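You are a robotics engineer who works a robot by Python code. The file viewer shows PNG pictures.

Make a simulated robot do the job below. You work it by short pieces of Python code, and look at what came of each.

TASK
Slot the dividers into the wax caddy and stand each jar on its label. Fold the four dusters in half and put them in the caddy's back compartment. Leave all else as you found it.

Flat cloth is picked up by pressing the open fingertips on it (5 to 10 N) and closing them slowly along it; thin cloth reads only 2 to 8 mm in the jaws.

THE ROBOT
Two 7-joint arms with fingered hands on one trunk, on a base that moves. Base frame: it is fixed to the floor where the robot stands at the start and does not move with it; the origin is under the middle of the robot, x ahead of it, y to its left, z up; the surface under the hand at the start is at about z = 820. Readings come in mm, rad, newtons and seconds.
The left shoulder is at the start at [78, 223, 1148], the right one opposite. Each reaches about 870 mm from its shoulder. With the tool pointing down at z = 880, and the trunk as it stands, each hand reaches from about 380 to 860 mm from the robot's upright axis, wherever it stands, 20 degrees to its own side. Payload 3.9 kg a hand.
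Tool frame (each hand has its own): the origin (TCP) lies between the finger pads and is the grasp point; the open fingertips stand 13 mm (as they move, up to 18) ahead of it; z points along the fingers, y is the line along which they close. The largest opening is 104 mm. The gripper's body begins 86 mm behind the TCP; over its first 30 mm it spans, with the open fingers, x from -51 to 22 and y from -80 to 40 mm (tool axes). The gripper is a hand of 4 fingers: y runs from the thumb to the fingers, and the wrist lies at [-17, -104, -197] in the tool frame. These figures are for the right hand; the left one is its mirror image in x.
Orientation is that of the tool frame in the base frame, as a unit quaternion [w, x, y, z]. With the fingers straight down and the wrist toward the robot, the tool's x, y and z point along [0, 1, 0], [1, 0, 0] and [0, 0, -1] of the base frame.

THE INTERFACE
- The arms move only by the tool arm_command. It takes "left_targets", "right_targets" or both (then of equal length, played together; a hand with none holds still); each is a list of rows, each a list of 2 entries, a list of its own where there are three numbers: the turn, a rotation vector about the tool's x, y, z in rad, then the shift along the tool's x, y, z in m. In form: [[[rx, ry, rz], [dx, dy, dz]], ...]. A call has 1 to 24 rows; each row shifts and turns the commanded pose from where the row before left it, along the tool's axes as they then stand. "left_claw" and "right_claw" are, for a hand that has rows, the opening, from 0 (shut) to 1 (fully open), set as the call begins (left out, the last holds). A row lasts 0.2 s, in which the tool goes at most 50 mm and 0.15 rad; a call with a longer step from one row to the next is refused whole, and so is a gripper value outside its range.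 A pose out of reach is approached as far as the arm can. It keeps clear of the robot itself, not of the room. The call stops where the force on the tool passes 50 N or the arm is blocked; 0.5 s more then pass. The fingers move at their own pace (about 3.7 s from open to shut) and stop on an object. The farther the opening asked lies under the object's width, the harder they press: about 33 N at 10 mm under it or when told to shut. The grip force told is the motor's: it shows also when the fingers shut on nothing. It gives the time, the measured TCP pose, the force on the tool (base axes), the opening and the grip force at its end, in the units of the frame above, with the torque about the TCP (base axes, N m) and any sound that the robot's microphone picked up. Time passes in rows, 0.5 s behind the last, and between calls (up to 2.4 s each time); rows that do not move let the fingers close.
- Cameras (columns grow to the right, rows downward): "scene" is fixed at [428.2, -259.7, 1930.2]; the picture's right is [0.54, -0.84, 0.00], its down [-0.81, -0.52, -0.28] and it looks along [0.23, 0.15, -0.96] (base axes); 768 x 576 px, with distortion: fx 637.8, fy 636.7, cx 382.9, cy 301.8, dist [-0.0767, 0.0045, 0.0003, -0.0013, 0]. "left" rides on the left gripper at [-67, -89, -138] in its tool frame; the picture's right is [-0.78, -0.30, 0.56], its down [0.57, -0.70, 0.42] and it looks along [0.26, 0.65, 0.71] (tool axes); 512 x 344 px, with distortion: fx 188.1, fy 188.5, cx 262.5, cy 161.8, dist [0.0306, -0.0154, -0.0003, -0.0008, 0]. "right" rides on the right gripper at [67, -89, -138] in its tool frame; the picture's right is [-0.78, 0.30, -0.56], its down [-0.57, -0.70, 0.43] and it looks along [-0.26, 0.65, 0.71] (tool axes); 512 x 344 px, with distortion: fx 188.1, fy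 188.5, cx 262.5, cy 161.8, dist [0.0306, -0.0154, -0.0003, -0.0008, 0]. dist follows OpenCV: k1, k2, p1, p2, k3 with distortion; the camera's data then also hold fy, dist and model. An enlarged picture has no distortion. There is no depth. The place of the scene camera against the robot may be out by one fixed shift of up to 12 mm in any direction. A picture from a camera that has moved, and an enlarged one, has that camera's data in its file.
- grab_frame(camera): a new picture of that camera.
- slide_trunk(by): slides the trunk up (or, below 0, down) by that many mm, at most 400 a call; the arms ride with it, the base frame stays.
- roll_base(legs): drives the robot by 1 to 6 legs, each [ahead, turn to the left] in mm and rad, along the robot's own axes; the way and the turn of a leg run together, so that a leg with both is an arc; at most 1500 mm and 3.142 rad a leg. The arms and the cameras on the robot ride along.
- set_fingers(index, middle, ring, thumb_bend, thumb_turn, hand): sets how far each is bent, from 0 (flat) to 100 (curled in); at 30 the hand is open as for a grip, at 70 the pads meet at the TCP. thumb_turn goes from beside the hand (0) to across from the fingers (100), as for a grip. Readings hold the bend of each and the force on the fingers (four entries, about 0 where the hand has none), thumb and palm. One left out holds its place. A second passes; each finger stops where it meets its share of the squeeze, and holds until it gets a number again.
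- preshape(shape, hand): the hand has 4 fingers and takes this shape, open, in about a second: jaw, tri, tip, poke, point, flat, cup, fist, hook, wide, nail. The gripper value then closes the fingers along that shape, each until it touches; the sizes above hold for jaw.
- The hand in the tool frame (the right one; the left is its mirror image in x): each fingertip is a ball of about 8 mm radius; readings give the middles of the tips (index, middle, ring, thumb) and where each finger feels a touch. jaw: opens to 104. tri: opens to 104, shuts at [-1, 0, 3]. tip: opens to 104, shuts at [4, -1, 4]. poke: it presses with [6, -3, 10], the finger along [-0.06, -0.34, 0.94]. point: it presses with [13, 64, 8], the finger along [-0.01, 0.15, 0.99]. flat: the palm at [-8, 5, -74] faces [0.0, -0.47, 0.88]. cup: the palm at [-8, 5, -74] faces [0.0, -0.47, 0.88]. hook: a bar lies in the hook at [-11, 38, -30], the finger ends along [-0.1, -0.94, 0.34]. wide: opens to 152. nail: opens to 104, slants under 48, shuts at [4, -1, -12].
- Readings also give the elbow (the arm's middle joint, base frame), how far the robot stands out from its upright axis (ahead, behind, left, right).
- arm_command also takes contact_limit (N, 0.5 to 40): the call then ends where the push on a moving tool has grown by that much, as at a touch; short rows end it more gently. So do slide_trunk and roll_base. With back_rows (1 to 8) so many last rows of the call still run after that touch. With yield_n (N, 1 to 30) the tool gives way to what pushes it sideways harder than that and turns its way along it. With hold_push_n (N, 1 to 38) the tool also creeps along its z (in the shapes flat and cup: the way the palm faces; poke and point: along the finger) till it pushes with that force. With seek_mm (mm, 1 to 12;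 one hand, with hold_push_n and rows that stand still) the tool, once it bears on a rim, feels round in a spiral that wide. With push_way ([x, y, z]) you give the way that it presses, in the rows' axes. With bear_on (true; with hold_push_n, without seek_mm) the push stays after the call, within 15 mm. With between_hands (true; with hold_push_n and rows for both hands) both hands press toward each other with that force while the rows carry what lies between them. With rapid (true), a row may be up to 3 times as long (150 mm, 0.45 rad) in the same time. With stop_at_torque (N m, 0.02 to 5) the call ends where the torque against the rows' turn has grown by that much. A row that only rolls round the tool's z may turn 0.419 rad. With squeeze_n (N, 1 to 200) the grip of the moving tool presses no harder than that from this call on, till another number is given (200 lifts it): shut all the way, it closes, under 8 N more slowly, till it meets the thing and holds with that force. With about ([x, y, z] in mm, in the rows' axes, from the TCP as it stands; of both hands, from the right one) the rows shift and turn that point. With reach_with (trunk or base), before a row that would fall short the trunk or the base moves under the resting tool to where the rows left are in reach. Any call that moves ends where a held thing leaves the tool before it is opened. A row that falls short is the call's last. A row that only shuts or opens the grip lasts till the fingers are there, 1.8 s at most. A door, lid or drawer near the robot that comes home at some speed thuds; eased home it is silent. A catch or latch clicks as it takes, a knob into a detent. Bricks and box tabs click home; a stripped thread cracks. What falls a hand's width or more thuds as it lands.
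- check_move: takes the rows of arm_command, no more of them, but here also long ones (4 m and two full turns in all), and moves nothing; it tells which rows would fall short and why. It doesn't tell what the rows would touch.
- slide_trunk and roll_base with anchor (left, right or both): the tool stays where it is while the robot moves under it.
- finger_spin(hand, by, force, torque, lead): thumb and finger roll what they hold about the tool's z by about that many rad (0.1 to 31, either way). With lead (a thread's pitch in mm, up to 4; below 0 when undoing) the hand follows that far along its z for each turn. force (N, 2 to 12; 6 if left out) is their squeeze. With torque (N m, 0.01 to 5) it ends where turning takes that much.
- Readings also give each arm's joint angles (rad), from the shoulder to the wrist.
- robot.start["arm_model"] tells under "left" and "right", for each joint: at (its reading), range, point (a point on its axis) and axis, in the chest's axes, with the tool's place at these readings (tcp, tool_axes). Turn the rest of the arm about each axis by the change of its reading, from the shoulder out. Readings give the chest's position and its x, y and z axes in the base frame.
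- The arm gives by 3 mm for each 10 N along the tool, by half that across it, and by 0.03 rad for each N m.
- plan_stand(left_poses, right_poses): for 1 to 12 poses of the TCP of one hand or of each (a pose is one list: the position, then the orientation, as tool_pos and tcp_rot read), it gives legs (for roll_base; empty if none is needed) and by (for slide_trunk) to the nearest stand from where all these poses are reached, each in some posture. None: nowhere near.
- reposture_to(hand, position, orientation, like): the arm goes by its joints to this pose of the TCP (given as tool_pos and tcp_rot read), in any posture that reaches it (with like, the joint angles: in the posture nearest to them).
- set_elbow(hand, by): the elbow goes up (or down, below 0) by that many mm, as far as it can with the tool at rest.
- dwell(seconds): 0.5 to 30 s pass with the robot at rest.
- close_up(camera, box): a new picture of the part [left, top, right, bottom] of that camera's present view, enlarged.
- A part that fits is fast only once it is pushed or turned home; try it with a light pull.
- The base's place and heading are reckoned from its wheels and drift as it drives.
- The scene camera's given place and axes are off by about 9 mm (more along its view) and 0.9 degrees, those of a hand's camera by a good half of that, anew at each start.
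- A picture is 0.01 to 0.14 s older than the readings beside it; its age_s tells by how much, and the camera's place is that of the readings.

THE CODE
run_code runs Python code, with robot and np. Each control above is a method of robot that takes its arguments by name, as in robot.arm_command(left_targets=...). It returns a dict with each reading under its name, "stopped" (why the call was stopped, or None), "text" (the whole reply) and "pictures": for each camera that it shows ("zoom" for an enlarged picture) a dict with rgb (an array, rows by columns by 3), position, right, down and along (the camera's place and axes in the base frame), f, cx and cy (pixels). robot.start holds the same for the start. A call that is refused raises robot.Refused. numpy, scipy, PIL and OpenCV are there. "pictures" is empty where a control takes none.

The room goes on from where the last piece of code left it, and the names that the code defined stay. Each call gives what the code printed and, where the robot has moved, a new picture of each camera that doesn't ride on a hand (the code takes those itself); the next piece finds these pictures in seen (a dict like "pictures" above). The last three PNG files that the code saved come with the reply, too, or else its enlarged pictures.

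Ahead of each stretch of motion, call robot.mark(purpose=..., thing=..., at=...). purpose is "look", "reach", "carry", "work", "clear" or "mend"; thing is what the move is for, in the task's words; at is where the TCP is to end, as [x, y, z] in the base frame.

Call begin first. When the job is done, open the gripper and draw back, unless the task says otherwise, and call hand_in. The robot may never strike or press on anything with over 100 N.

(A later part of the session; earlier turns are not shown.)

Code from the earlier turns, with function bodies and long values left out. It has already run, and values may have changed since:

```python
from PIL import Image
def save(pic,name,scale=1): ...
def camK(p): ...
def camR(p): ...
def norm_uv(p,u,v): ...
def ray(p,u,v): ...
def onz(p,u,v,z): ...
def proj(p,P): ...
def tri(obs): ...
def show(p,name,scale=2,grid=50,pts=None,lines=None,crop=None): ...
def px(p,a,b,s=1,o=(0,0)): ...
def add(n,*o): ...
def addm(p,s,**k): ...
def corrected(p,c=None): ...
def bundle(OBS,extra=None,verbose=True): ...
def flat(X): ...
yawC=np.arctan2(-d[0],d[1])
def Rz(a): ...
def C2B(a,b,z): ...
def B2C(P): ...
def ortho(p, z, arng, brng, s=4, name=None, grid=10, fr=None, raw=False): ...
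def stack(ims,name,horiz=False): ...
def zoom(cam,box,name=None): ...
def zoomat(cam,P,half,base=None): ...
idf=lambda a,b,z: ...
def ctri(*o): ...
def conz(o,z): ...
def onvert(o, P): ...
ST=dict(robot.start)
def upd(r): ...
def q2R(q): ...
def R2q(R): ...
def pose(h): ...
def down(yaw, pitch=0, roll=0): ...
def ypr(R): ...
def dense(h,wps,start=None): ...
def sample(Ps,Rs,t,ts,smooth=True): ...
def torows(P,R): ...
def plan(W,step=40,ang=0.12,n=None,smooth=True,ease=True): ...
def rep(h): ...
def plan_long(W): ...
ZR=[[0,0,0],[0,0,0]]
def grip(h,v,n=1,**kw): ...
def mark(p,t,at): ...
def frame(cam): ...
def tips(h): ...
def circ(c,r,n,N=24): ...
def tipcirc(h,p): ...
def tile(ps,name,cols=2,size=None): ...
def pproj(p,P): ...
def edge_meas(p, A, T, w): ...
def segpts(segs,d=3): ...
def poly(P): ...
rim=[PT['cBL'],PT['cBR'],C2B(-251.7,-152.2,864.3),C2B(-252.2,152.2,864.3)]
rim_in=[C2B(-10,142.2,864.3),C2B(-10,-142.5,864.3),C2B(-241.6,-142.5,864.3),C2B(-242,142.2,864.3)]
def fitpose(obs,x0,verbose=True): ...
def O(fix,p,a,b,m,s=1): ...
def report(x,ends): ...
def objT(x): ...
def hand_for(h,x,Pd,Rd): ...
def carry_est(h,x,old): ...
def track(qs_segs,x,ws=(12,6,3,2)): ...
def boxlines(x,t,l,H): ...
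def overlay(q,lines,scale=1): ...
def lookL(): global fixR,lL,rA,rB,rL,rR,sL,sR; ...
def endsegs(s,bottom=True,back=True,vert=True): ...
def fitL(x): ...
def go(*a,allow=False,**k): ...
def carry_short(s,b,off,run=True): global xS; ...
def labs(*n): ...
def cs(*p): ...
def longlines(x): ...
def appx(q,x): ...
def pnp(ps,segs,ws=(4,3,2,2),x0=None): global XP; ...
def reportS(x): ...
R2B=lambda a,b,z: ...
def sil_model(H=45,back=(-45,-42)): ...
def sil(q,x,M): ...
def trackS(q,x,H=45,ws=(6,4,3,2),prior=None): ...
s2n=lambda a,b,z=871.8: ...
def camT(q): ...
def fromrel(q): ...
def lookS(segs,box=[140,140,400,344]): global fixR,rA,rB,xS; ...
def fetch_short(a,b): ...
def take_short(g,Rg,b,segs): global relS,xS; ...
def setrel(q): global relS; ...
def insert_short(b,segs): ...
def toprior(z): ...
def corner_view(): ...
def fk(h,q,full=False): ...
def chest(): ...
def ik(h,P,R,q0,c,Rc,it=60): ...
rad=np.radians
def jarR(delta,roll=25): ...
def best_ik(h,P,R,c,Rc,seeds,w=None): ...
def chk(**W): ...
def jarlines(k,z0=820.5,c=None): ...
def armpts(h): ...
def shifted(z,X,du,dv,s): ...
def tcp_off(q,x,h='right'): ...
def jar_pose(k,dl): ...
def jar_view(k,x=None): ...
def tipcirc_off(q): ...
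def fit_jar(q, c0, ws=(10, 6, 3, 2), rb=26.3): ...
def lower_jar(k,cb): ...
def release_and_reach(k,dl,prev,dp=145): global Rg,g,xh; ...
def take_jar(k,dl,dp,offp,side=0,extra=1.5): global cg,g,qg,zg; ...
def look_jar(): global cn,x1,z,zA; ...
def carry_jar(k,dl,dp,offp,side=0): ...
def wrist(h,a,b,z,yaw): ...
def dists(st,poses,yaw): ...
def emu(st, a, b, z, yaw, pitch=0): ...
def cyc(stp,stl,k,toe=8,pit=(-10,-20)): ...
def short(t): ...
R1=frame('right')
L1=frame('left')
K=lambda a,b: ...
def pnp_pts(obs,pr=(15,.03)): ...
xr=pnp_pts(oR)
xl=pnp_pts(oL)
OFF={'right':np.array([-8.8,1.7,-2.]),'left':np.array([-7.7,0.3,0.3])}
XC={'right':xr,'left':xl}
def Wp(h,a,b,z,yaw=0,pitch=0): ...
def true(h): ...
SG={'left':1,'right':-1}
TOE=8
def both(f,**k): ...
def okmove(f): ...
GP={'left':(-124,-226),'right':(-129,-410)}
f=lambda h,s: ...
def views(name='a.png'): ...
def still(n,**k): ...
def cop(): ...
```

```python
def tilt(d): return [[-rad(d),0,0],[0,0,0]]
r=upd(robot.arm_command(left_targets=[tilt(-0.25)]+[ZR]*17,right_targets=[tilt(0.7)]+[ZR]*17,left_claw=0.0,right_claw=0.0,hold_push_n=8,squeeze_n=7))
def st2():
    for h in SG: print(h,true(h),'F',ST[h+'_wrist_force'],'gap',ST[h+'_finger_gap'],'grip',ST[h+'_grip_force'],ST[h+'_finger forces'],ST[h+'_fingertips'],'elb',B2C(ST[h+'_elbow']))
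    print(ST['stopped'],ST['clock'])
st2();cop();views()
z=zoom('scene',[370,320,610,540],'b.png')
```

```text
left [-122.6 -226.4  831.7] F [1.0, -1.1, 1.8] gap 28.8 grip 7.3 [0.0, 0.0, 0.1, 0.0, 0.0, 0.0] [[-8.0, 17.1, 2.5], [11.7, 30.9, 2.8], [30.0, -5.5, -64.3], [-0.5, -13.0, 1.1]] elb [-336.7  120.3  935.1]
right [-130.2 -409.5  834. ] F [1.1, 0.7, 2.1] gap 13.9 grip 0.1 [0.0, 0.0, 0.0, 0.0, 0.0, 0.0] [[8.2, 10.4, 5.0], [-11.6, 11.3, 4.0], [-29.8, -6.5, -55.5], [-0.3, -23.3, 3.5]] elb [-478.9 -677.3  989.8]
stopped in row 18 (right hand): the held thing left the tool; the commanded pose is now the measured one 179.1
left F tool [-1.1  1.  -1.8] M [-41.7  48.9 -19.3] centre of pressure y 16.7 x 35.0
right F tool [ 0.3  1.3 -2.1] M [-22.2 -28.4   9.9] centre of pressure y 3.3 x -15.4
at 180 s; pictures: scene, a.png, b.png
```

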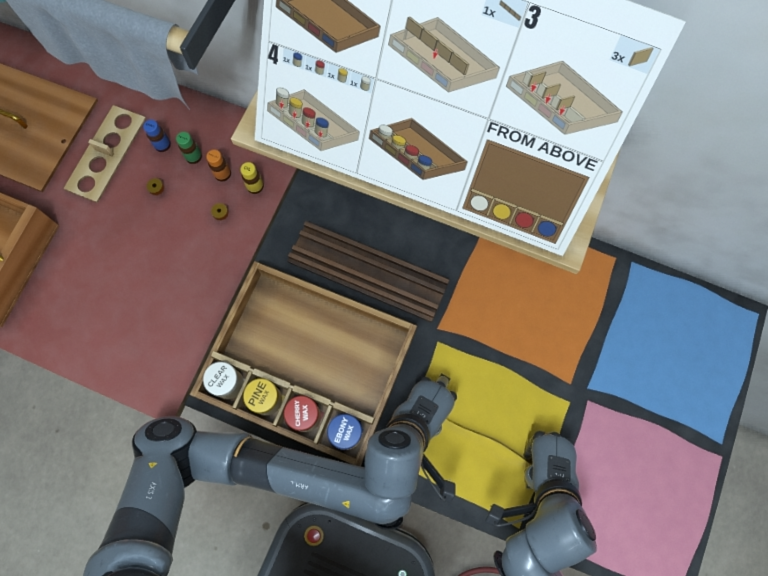

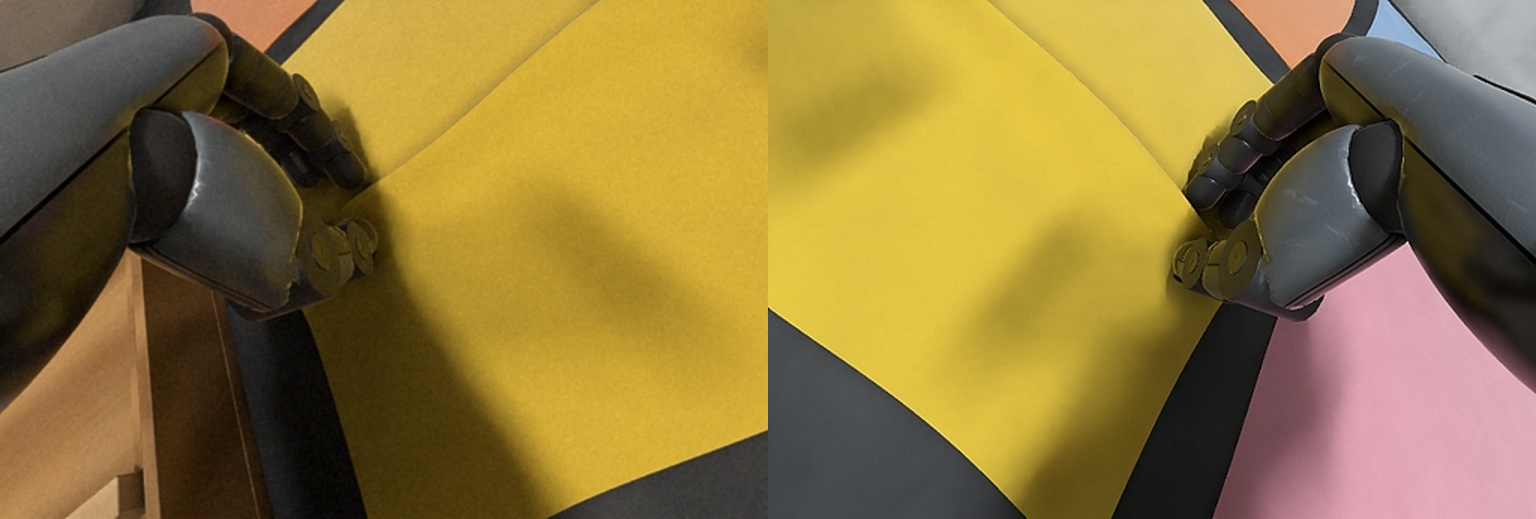

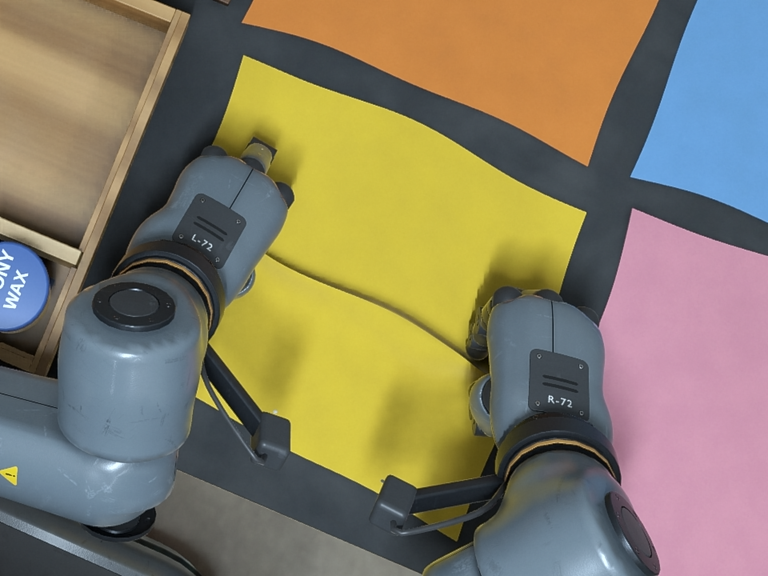

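```python
r=upd(robot.arm_command(left_targets=[ZR]*8,right_targets=[ZR]*8,left_claw=0.0,right_claw=0.0,hold_push_n=6,squeeze_n=25))
st2();views()
z=zoom('scene',[370,320,610,540]);ortho(z,821.5,(-280,30),(-470,-170),2.5,'b.png',20)
```

```text
left [-123.1 -227.3  832.2] F [0.9, -0.2, 7.5] gap 6.8 grip 25.1 [0.0, 0.1, 0.0, 0.0, 0.1, 0.0] [[-8.2, 9.6, 4.1], [10.8, 14.1, 0.4], [30.0, -5.5, -64.3], [1.3, -0.5, -0.2]] elb [-336.7  120.3  935.1]
right [-131.1 -408.5  833.1] F [-0.8, -0.9, 6.2] gap 0.0 grip 24.7 [0.1, 0.0, 0.1, 0.0, 0.1, 0.1] [[6.9, -0.1, 2.7], [-10.9, -1.1, 2.0], [-30.2, -5.3, -63.3], [-0.6, -14.7, 2.5]] elb [-478.6 -676.2  989.2]
None 181.6
at 182 s; pictures: scene, a.png, b.png
```

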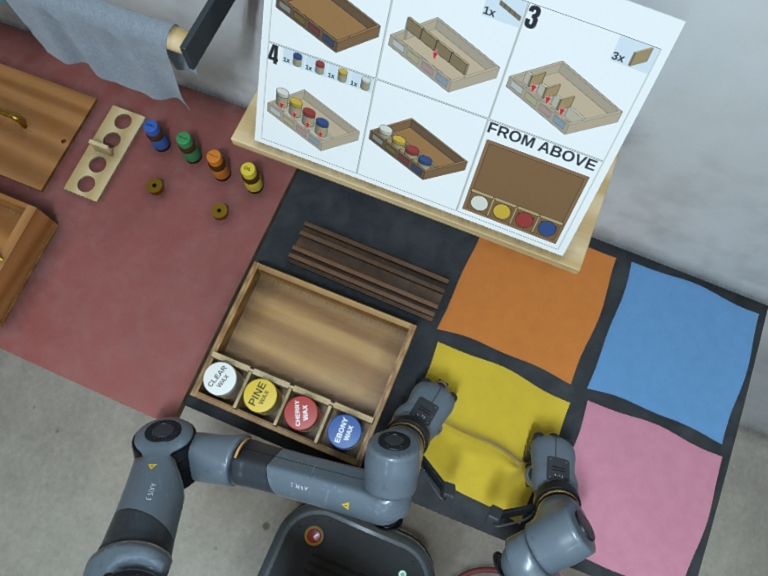

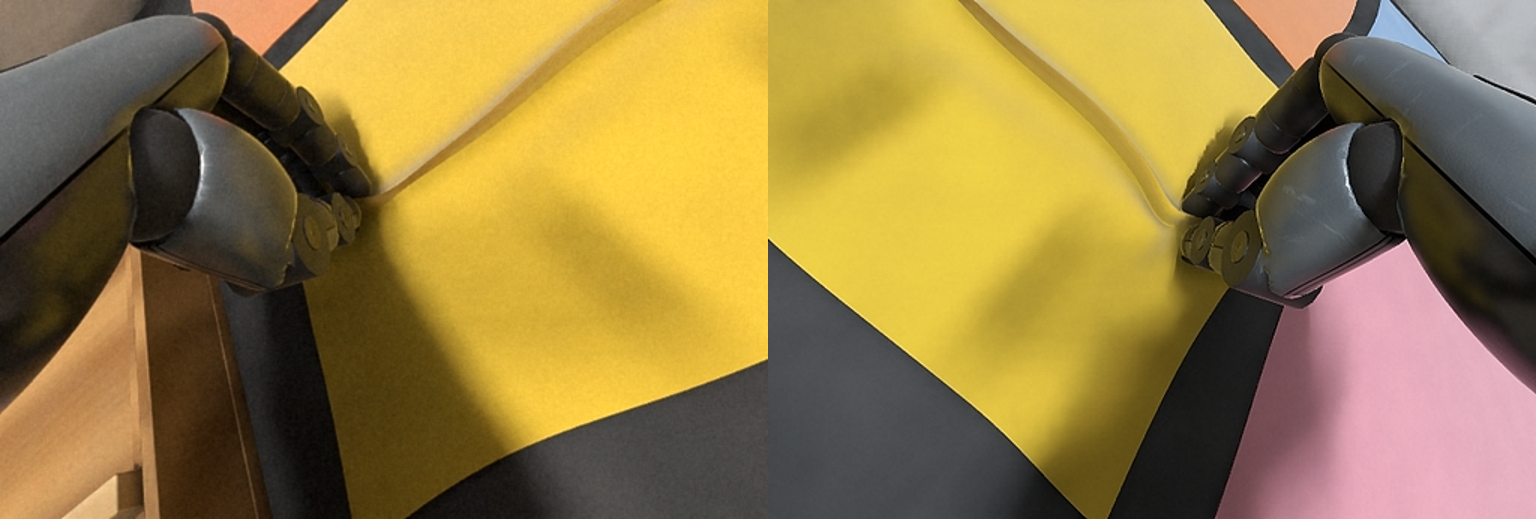

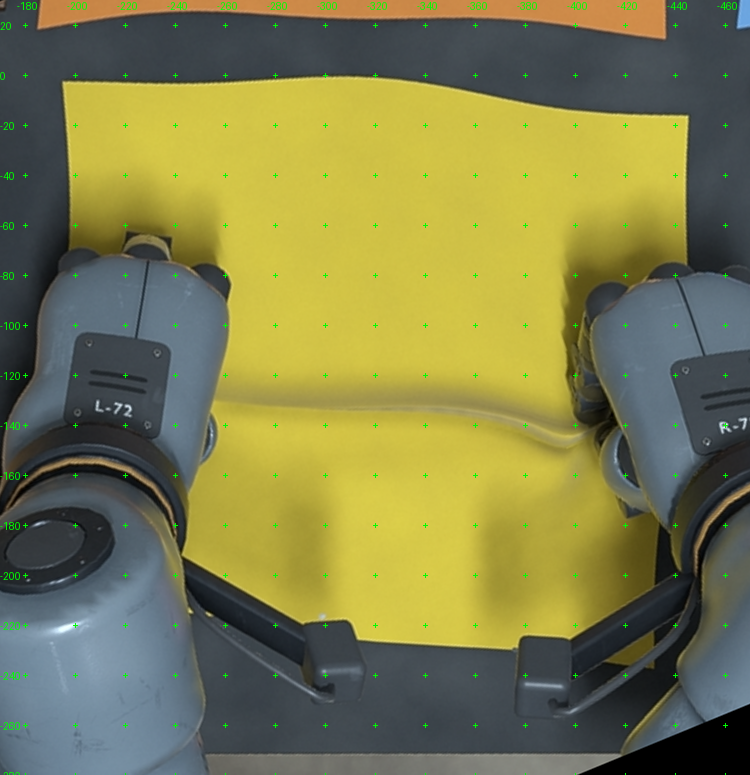

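```python
def pinch_off(h):
    t=np.array(ST[h+'_fingertips']);return np.array([0,((t[0,1]+t[1,1])/2+t[3,1])/2,0])
def pinch(h): return true(h)+Rz(yawC).T@pose(h)[1]@pinch_off(h)
def Wq(h,a,b,z,yaw=0,pitch=0):
    P,R=Wp(h,a,b,z,yaw,pitch);return (P-R@pinch_off(h),R)
PP={h:pinch(h) for h in SG};print(PP)
HSP=np.linalg.norm((PP['left']-PP['right'])[:2])/2;bm=(PP['left'][1]+PP['right'][1])/2;am=(PP['left'][0]+PP['right'][0])/2
f=lambda h,s:[Wq(h,PP[h][0],PP[h][1],860,-s*TOE),Wq(h,am,bm+s*HSP,930,-s*TOE),Wq(h,am,bm+s*HSP,1005,-s*TOE)]
okmove(f)
mark('work','yellow duster',Wq('right',am,bm-HSP,1005)[0])
both(f,step=14)
st2()
def full(name='a.png'):
    global L1,R1
    L1=frame('left');R1=frame('right')
    stack([Image.fromarray(p['rgb']).resize((768,516),Image.BICUBIC) for p in(L1,R1)],name,True)
full();z=zoom('scene',[370,320,610,540],'b.png')
```

```text
{'left': array([-117.4, -228.1,  832.3]), 'right': array([-138.7, -409.6,  833.1])}
5 rows: every row is in reach
left fingertips at the last pose, as now bent (base frame): [[561.0, -291.0, 997.0], [564.0, -272.0, 1000.0], [545.0, -254.0, 1065.0], [549.0, -283.0, 1001.0]]
right fingertips at the last pose, as now bent (base frame): [[594.0, -456.0, 1001.0], [599.0, -474.0, 1002.0], [601.0, -493.0, 1068.0], [582.0, -468.0, 1002.0]]
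left [ 550.1 -283.6 1001.4] [1.95, 0.48, 0.33] F [0.6, -0.3, -0.5] M [-0.01, 0.06, -0.01] gap 5.9 grip 25.3 elb [355.0, -5.1, 991.0]
right [ 596.1 -463.  1004.2] [17.73, 0.19, -0.14] F [-0.3, 0.3, -0.2] M [0.0, -0.03, -0.01] gap 0.0 grip 25.1 elb [351.1, -781.0, 1034.9]
["left joints allow a turn about the tool's z of: [4.363, -1.222]", "right joints allow a turn about the tool's z of: [0.873, -4.014]"]
left [-132.  -226.7 1001.7] F [0.6, -0.3, -0.5] gap 5.9 grip 25.3 [0.0, 0.0, 0.0, 0.0, 0.0, 0.0] [[-8.3, 8.9, 4.1], [10.8, 14.1, 0.4], [30.0, -5.5, -64.3], [1.6, 0.0, -0.6]] elb [-267.5   81.4  991. ]
right [-119.3 -410.  1002.2] F [-0.3, 0.3, -0.2] gap 0.0 grip 25.1 [0.0, 0.0, 0.0, 0.1, 0.1, 0.0] [[6.9, -0.1, 2.7], [-11.0, -2.0, 1.0], [-30.2, -5.3, -63.3], [-0.5, -14.1, 2.3]] elb [-407.5 -681.8 1034.9]
None 185.1
at 186 s; pictures: scene, a.png, b.png
```

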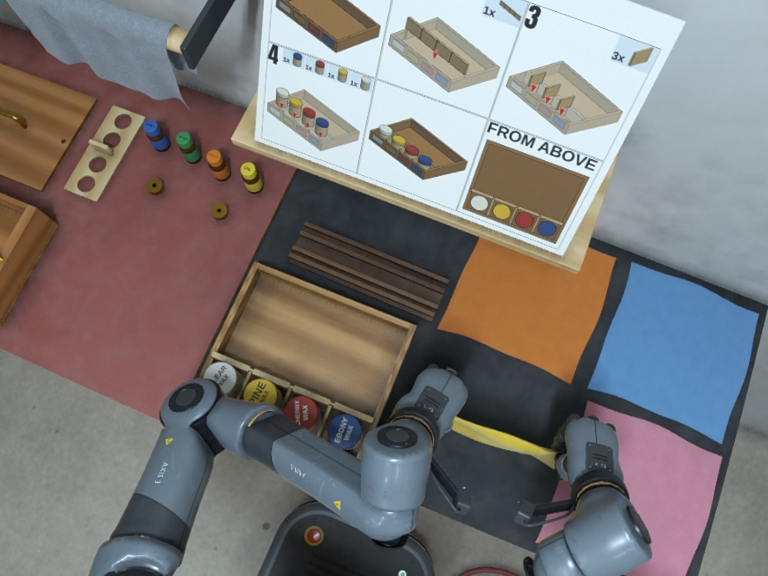

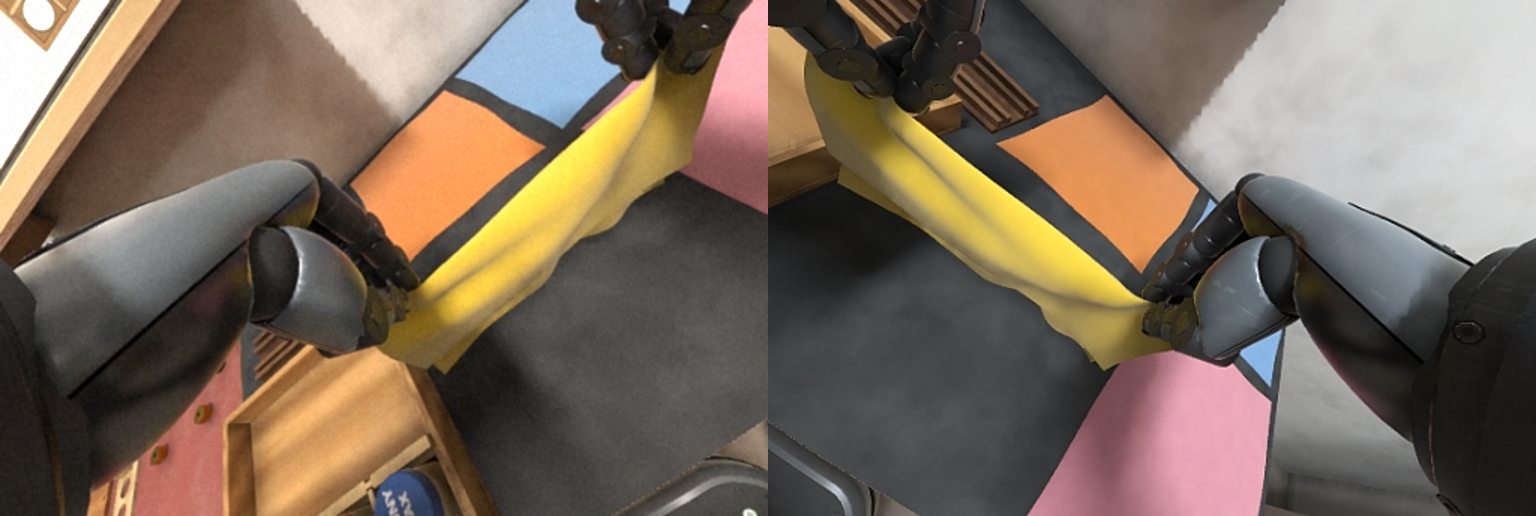

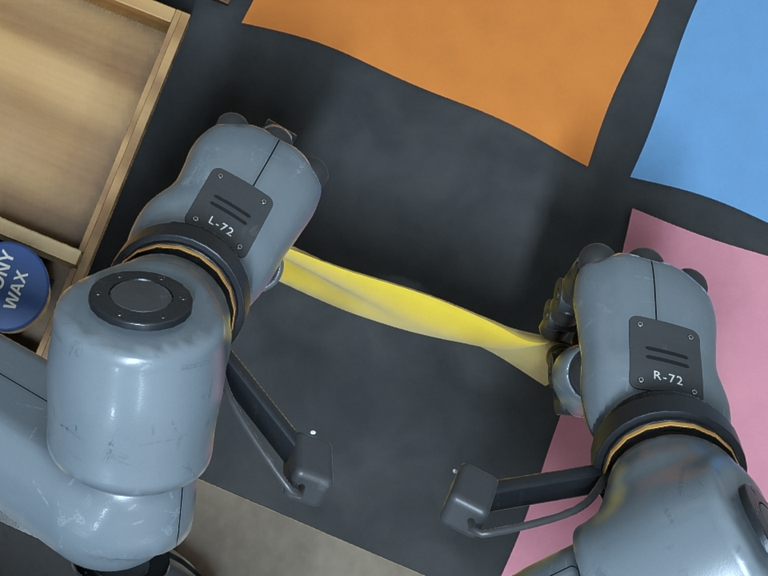

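```python
zL=zoom('left',[230,0,512,270]);zR=zoom('right',[0,0,300,270])
def fixh(p): return appx(corrected(p),XC[p['cam']])
def vortho(p,a,brng,zrng,s=2.5,name=None,grid=20):
    # picture of the vertical plane a=const, seen from the robot
    return ortho(p,0,zrng,brng,s,name,grid,fr=lambda u,v,w:C2B(a,v,u),raw=True)
stack([vortho(fixh(p),-127,(-480,-160),(840,1020)) for p in(zL,zR)],'a.png',True)
stack([Image.fromarray(p['rgb']).resize((768,519),Image.BICUBIC) for p in(zL,zR)],'b.png',True)
```

```text
at 188 s; pictures: a.png, b.png
```

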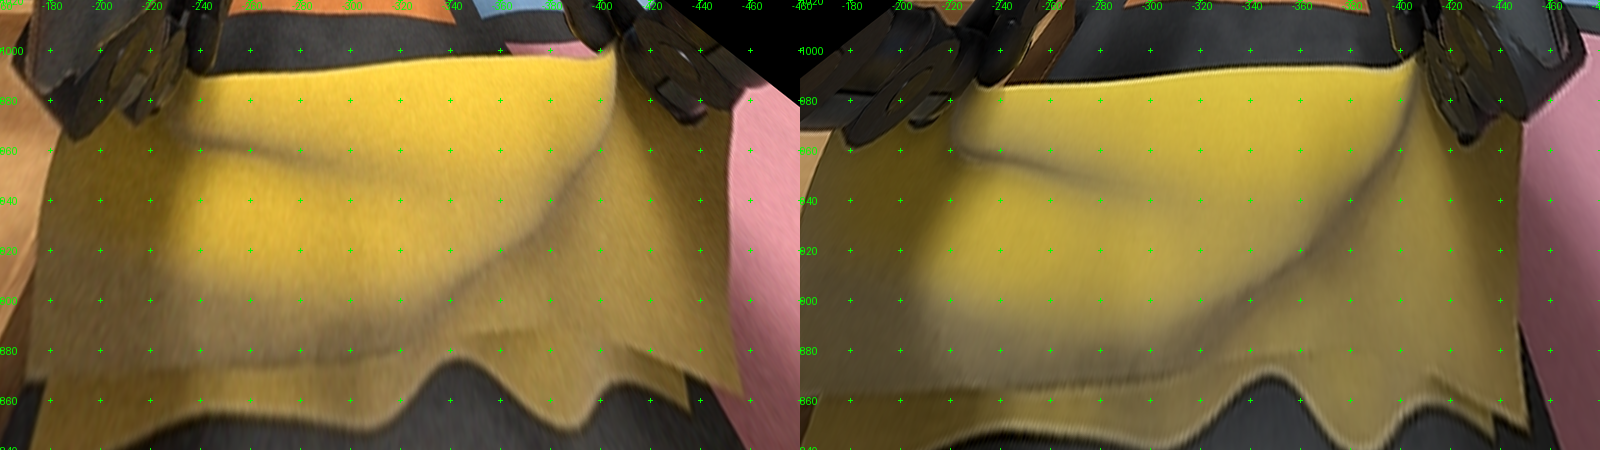

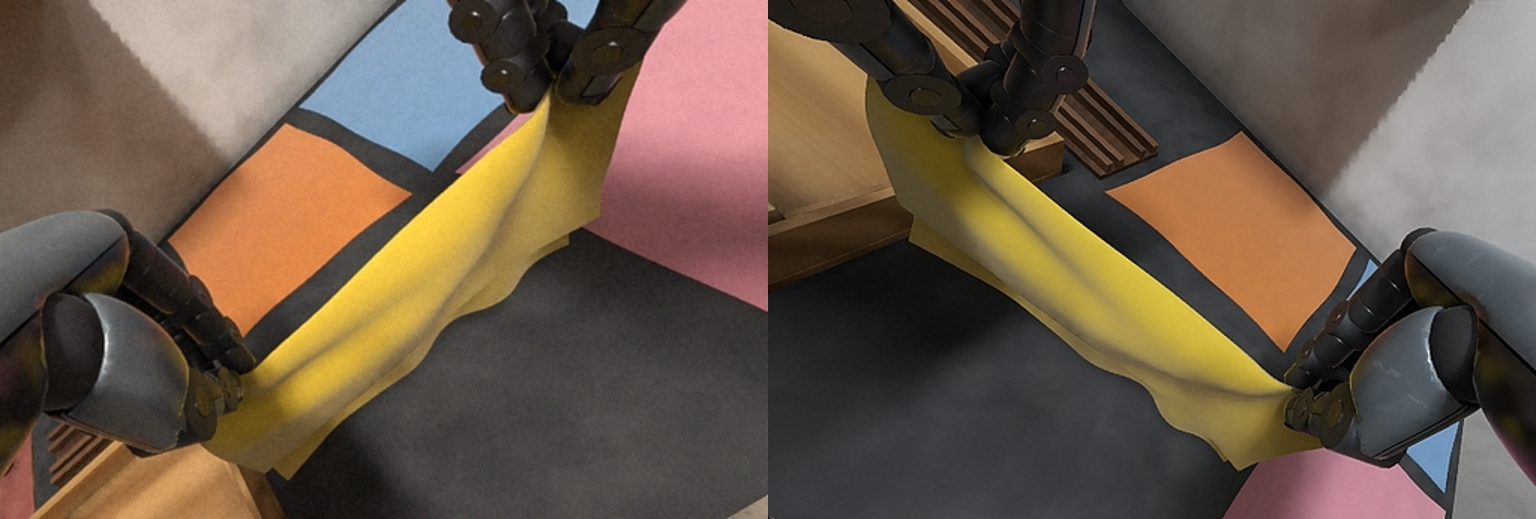

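```python
f=lambda h,s:[Wq(h,am-4,bm+s*HSP+30,1020,-s*TOE,-2),Wq(h,-145,-100+s*HSP,1022,-s*TOE,-8),Wq(h,-162,s*HSP,1012,-s*TOE,-10),Wq(h,-165,s*HSP,978,-s*TOE,-10)]
f2=lambda h,s:[Wq(h,-100,s*HSP,918,-s*TOE,-8),Wq(h,-36,s*HSP,872,-s*TOE,-5)]
okmove(lambda h,s:f(h,s)+f2(h,s))
mark('carry','yellow duster',Wq('right',-165,-HSP,978)[0])
both(f,step=24)
st2();full();z=zoom('scene',[180,240,440,480],'b.png')
```

```text
18 rows: every row is in reach
left fingertips at the last pose, as now bent (base frame): [[591.0, 38.0, 866.0], [596.0, 57.0, 869.0], [582.0, 76.0, 935.0], [582.0, 48.0, 871.0]]
right fingertips at the last pose, as now bent (base frame): [[625.0, -125.0, 871.0], [629.0, -143.0, 872.0], [638.0, -160.0, 938.0], [614.0, -136.0, 873.0]]
left [455.3  23.3 978. ] [2.02, 9.9, -0.15] F [0.8, -1.1, 0.3] M [-0.03, 0.08, -0.01] gap 5.0 grip 24.9 elb [96.0, 144.8, 1020.0]
right [ 500.5 -154.9  978.8] [18.3, 9.74, 0.17] F [-0.6, 1.2, -0.4] M [-0.01, -0.07, -0.02] gap 0.0 grip 25.0 elb [509.0, -535.1, 1139.0]
["left joints allow a turn about the tool's z of: [3.84, 0.0]", "right joints allow a turn about the tool's z of: [1.745, -3.491]"]
left [-171.5   92.1  978.3] F [0.8, -1.1, 0.3] gap 5.0 grip 24.9 [0.1, 0.1, 0.1, 0.0, 0.0, 0.0] [[-7.5, 9.9, 3.0], [10.8, 14.1, 0.4], [30.0, -5.5, -64.3], [2.2, 1.4, 0.3]] elb [-496.2  274.4 1020. ]
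right [-159.3  -89.9  976.8] F [-0.6, 1.2, -0.4] gap 0.0 grip 25.0 [0.0, 0.0, 0.1, 0.1, 0.1, 0.0] [[6.3, 1.6, 3.4], [-11.0, -2.0, 1.0], [-30.2, -5.3, -63.3], [-0.5, -14.1, 2.3]] elb [-208.9 -467.4 1139. ]
None 192.3
at 193 s; pictures: scene, a.png, b.png
```

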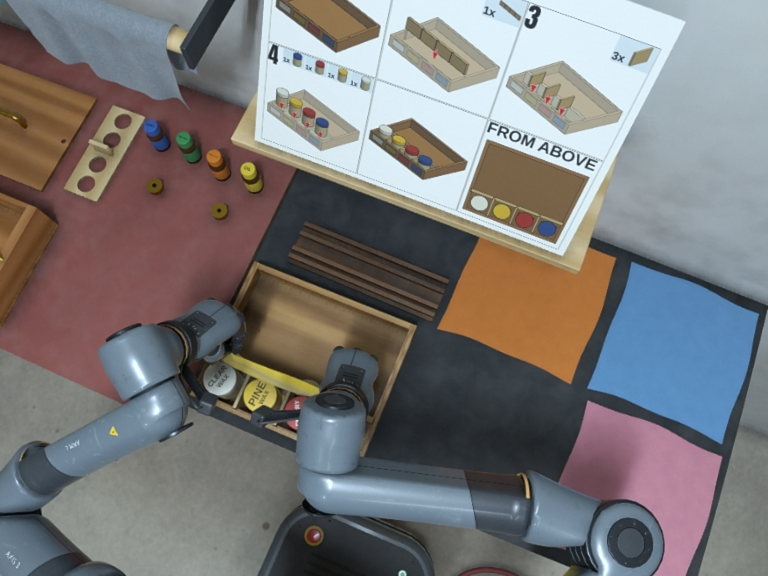

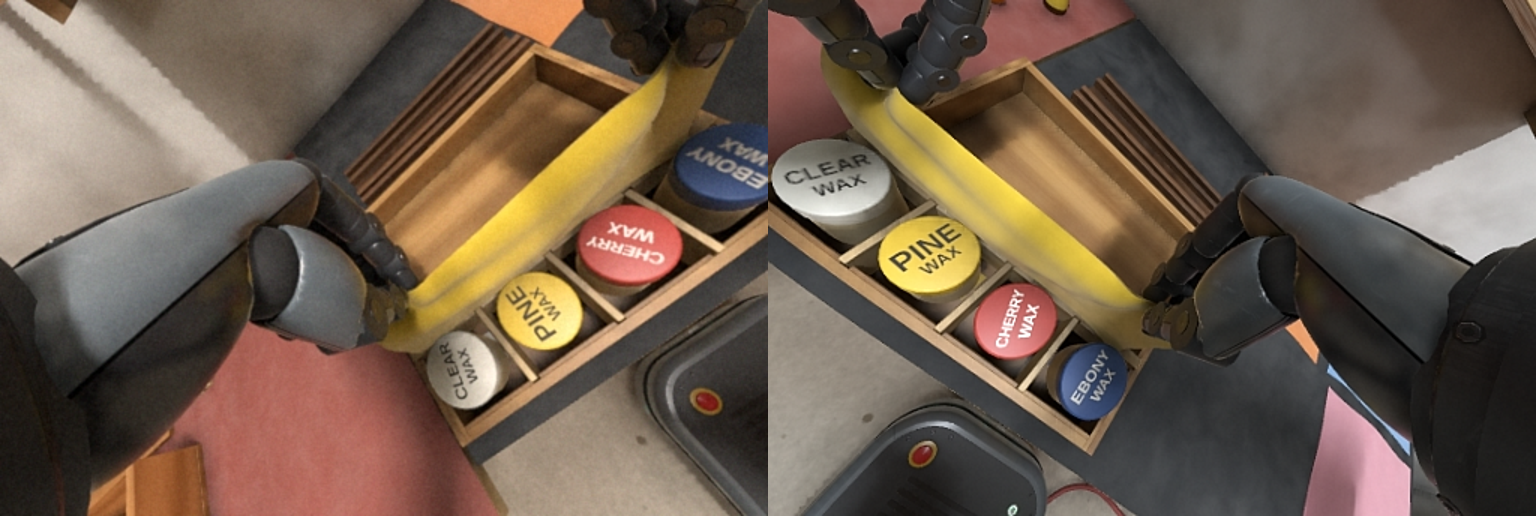

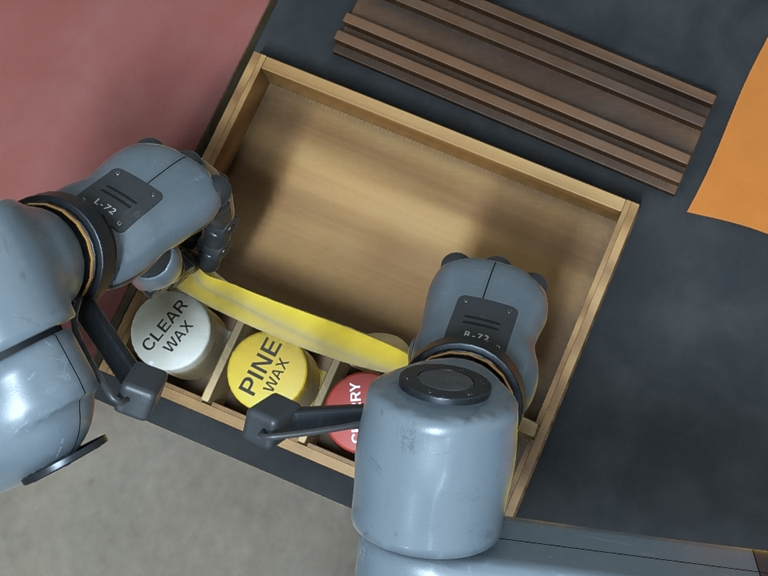

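```python
cadL=[[rim[0],rim[1],rim[2],rim[3],rim[0]],[rim_in[0],rim_in[1],rim_in[2],rim_in[3],rim_in[0]]]
def caddy_overlay(name='a.png'):
    stack([overlay(fixh(p),cadL,1.5) for p in(L1,R1)],name,True)
caddy_overlay()
```

```text
at 193 s; pictures: a.png
```

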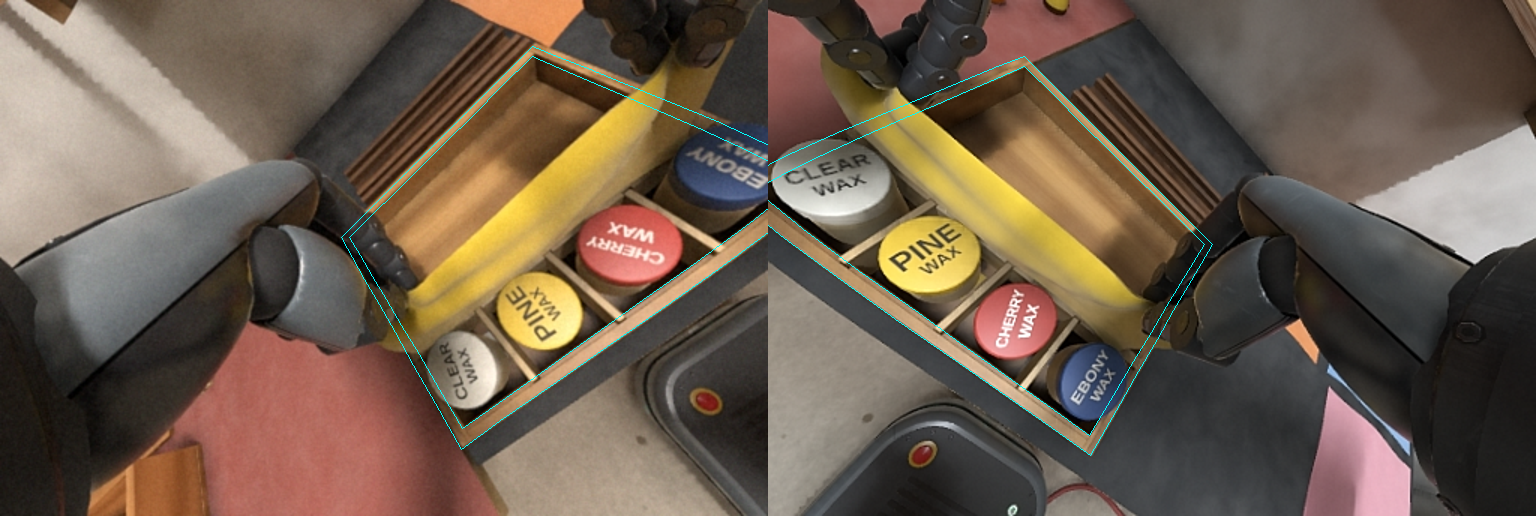

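```python
f2=lambda h,s:[Wq(h,-145,s*HSP,962,-s*TOE,-10),Wq(h,-95,s*HSP,914,-s*TOE,-8),Wq(h,-38,s*HSP,872,-s*TOE,-5)]
okmove(f2)
mark('carry','yellow duster',Wq('right',-38,-HSP,872)[0])
both(f2,step=12)
st2();full();z=zoom('scene',[180,240,440,480],'b.png');ortho(z,831,(-200,10),(-160,160),3,'c.png',20)
```

```text
5 rows: every row is in reach
left fingertips at the last pose, as now bent (base frame): [[590.0, 39.0, 867.0], [594.0, 58.0, 869.0], [580.0, 76.0, 936.0], [581.0, 48.0, 872.0]]
right fingertips at the last pose, as now bent (base frame): [[625.0, -126.0, 870.0], [628.0, -144.0, 872.0], [637.0, -162.0, 938.0], [614.0, -138.0, 873.0]]
left [580.4  46.1 871.1] [2.36, 5.02, 0.1] F [0.6, -0.8, 0.1] M [0.0, 0.08, 0.0] gap 4.3 grip 24.4 elb [159.1, 132.0, 996.1]
right [ 626.6 -133.   873.8] [18.33, 5.41, 0.05] F [-0.7, 0.8, -0.7] M [0.01, -0.1, -0.01] gap 0.0 grip 25.1 elb [503.0, -524.0, 1100.0]
["left joints allow a turn about the tool's z of: [3.491, -0.698]", "right joints allow a turn about the tool's z of: [0.873, -2.094]"]
left [-44.3  92.6 871.4] F [0.6, -0.8, 0.1] gap 4.3 grip 24.4 [0.1, 0.1, 0.1, 0.0, 0.1, 0.0] [[-8.0, 8.7, 4.6], [10.8, 14.1, 0.4], [30.0, -5.5, -64.3], [2.2, 1.4, 0.3]] elb [-436.3  250.8  996.1]
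right [-31.3 -90.5 871.8] F [-0.7, 0.8, -0.7] gap 0.0 grip 25.1 [0.0, 0.1, 0.1, 0.1, 0.0, 0.1] [[6.3, 1.6, 3.4], [-11.0, -2.0, 1.0], [-30.2, -5.3, -63.3], [-0.5, -14.1, 2.3]] elb [-212.8 -455.4 1100. ]
None 196.8
at 197 s; pictures: scene, a.png, b.png, c.png
```

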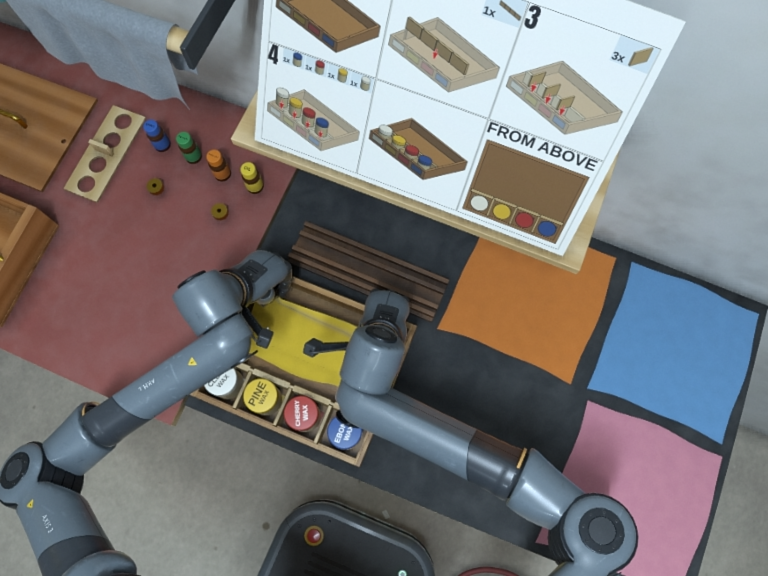

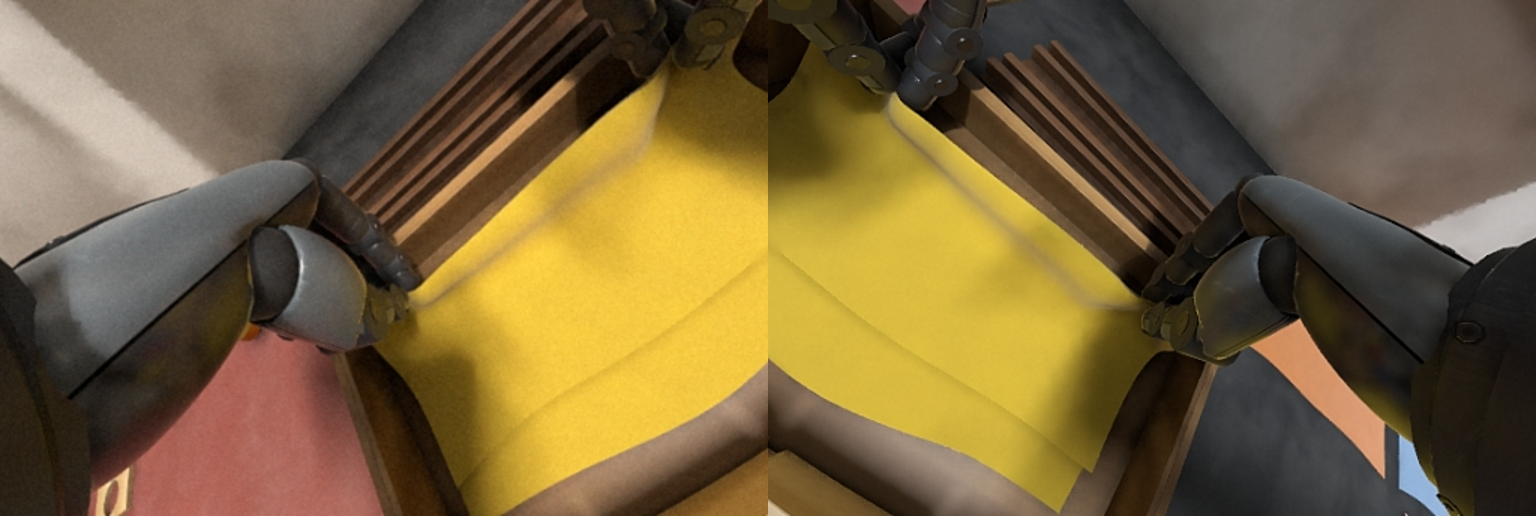

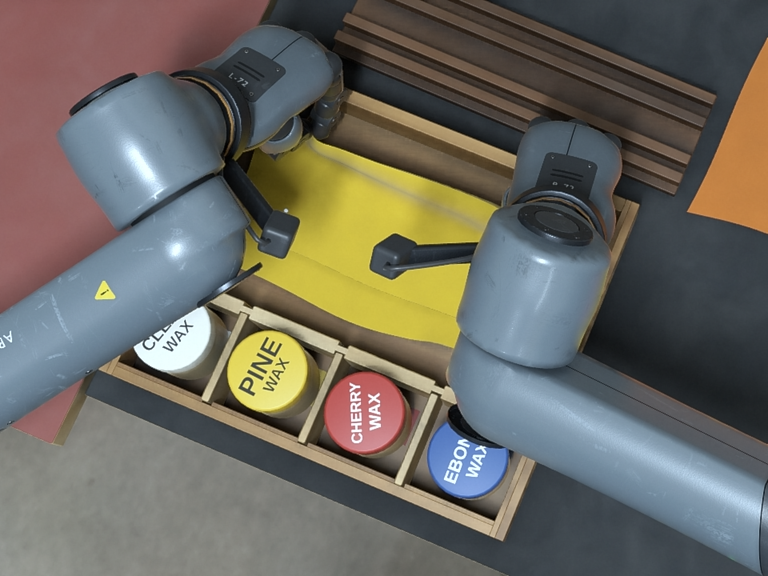

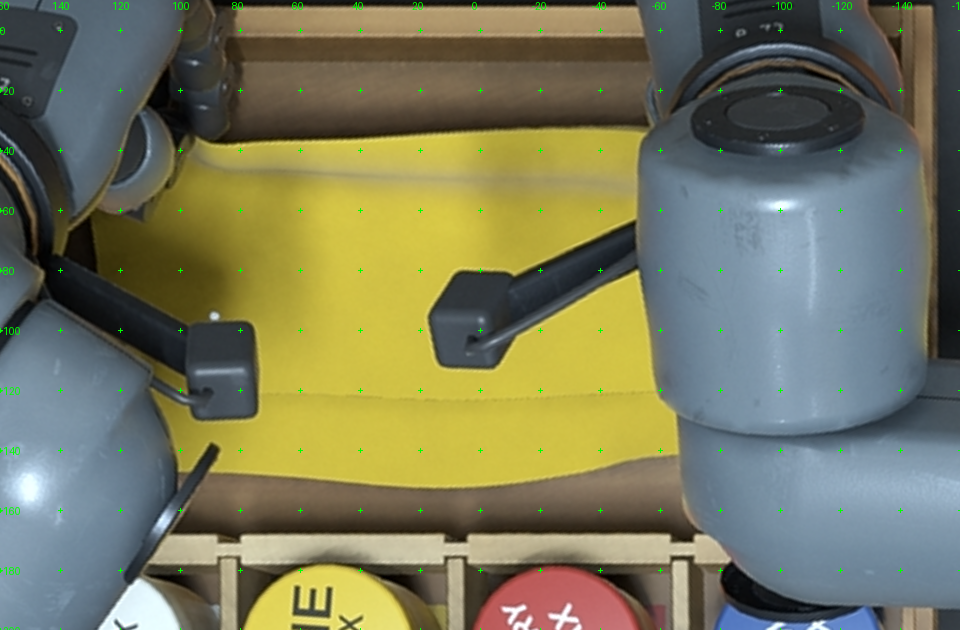

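```python
f3=lambda h,s:[Wq(h,-40,s*HSP,864,-s*TOE,-2),Wq(h,-43,s*HSP,854,-s*TOE,0)]
okmove(f3)
both(f3,step=6,contact_limit=4)
mark('clear','yellow duster',pose('right')[0])
r=still(3,left_claw=0.17,right_claw=0.17)
full();z=zoom('scene',[180,240,440,480],'b.png');ortho(z,831,(-200,10),(-160,160),3,'c.png',20)
```

```text
1 rows: every row is in reach
left fingertips at the last pose, as now bent (base frame): [[584.0, 37.0, 850.0], [589.0, 56.0, 853.0], [569.0, 75.0, 918.0], [576.0, 47.0, 854.0]]
right fingertips at the last pose, as now bent (base frame): [[621.0, -127.0, 853.0], [624.0, -145.0, 854.0], [627.0, -164.0, 920.0], [609.0, -138.0, 854.0]]
STOPPED stopped in row 4 (left hand): the force on the tool changed by as much as was asked; the commanded pose now lies on the row's line, as far along as the tool got
left [578.1  44.9 866.1] [2.27, 0.89, -0.06] F [-0.9, -0.6, 2.2] M [0.02, -0.02, 0.0] gap 3.7 grip 24.5 elb [140.9, 130.0, 988.9]
right [ 624.6 -133.   864.8] [18.23, 1.17, -0.14] F [-0.4, 0.5, -0.5] M [0.01, -0.06, -0.01] gap 0.0 grip 25.4 elb [501.2, -527.9, 1092.0]
["left joints allow a turn about the tool's z of: [3.665, -0.698]", "right joints allow a turn about the tool's z of: [0.873, -2.269]", "stopped in row 4 (left hand): the force on the tool changed by as much as was asked; the commanded pose now lies on the row's line, as far along as the tool got"]
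left [-45.4  92.  865.8] F [0.0, 0.3, 0.3] gap 18.6 grip 0.1 [0.0, 0.0, 0.1, 0.0, 0.0, 0.0] [[-6.8, 17.2, 4.6], [11.0, 17.6, 3.4], [29.5, -6.5, -54.3], [0.2, -17.7, 2.9]]
right [-35.3 -89.3 864.3] F [-6.3, -0.1, 2.9] gap 19.5 grip 0.0 [0.0, 6.5, 0.0, 0.0, 0.0, 0.1] [[7.9, 16.6, 3.6], [-10.3, 17.7, 4.2], [-30.6, -7.8, -54.3], [0.7, -17.9, 2.4]]
[] None 200.6
at 201 s; pictures: scene, a.png, b.png, c.png
```

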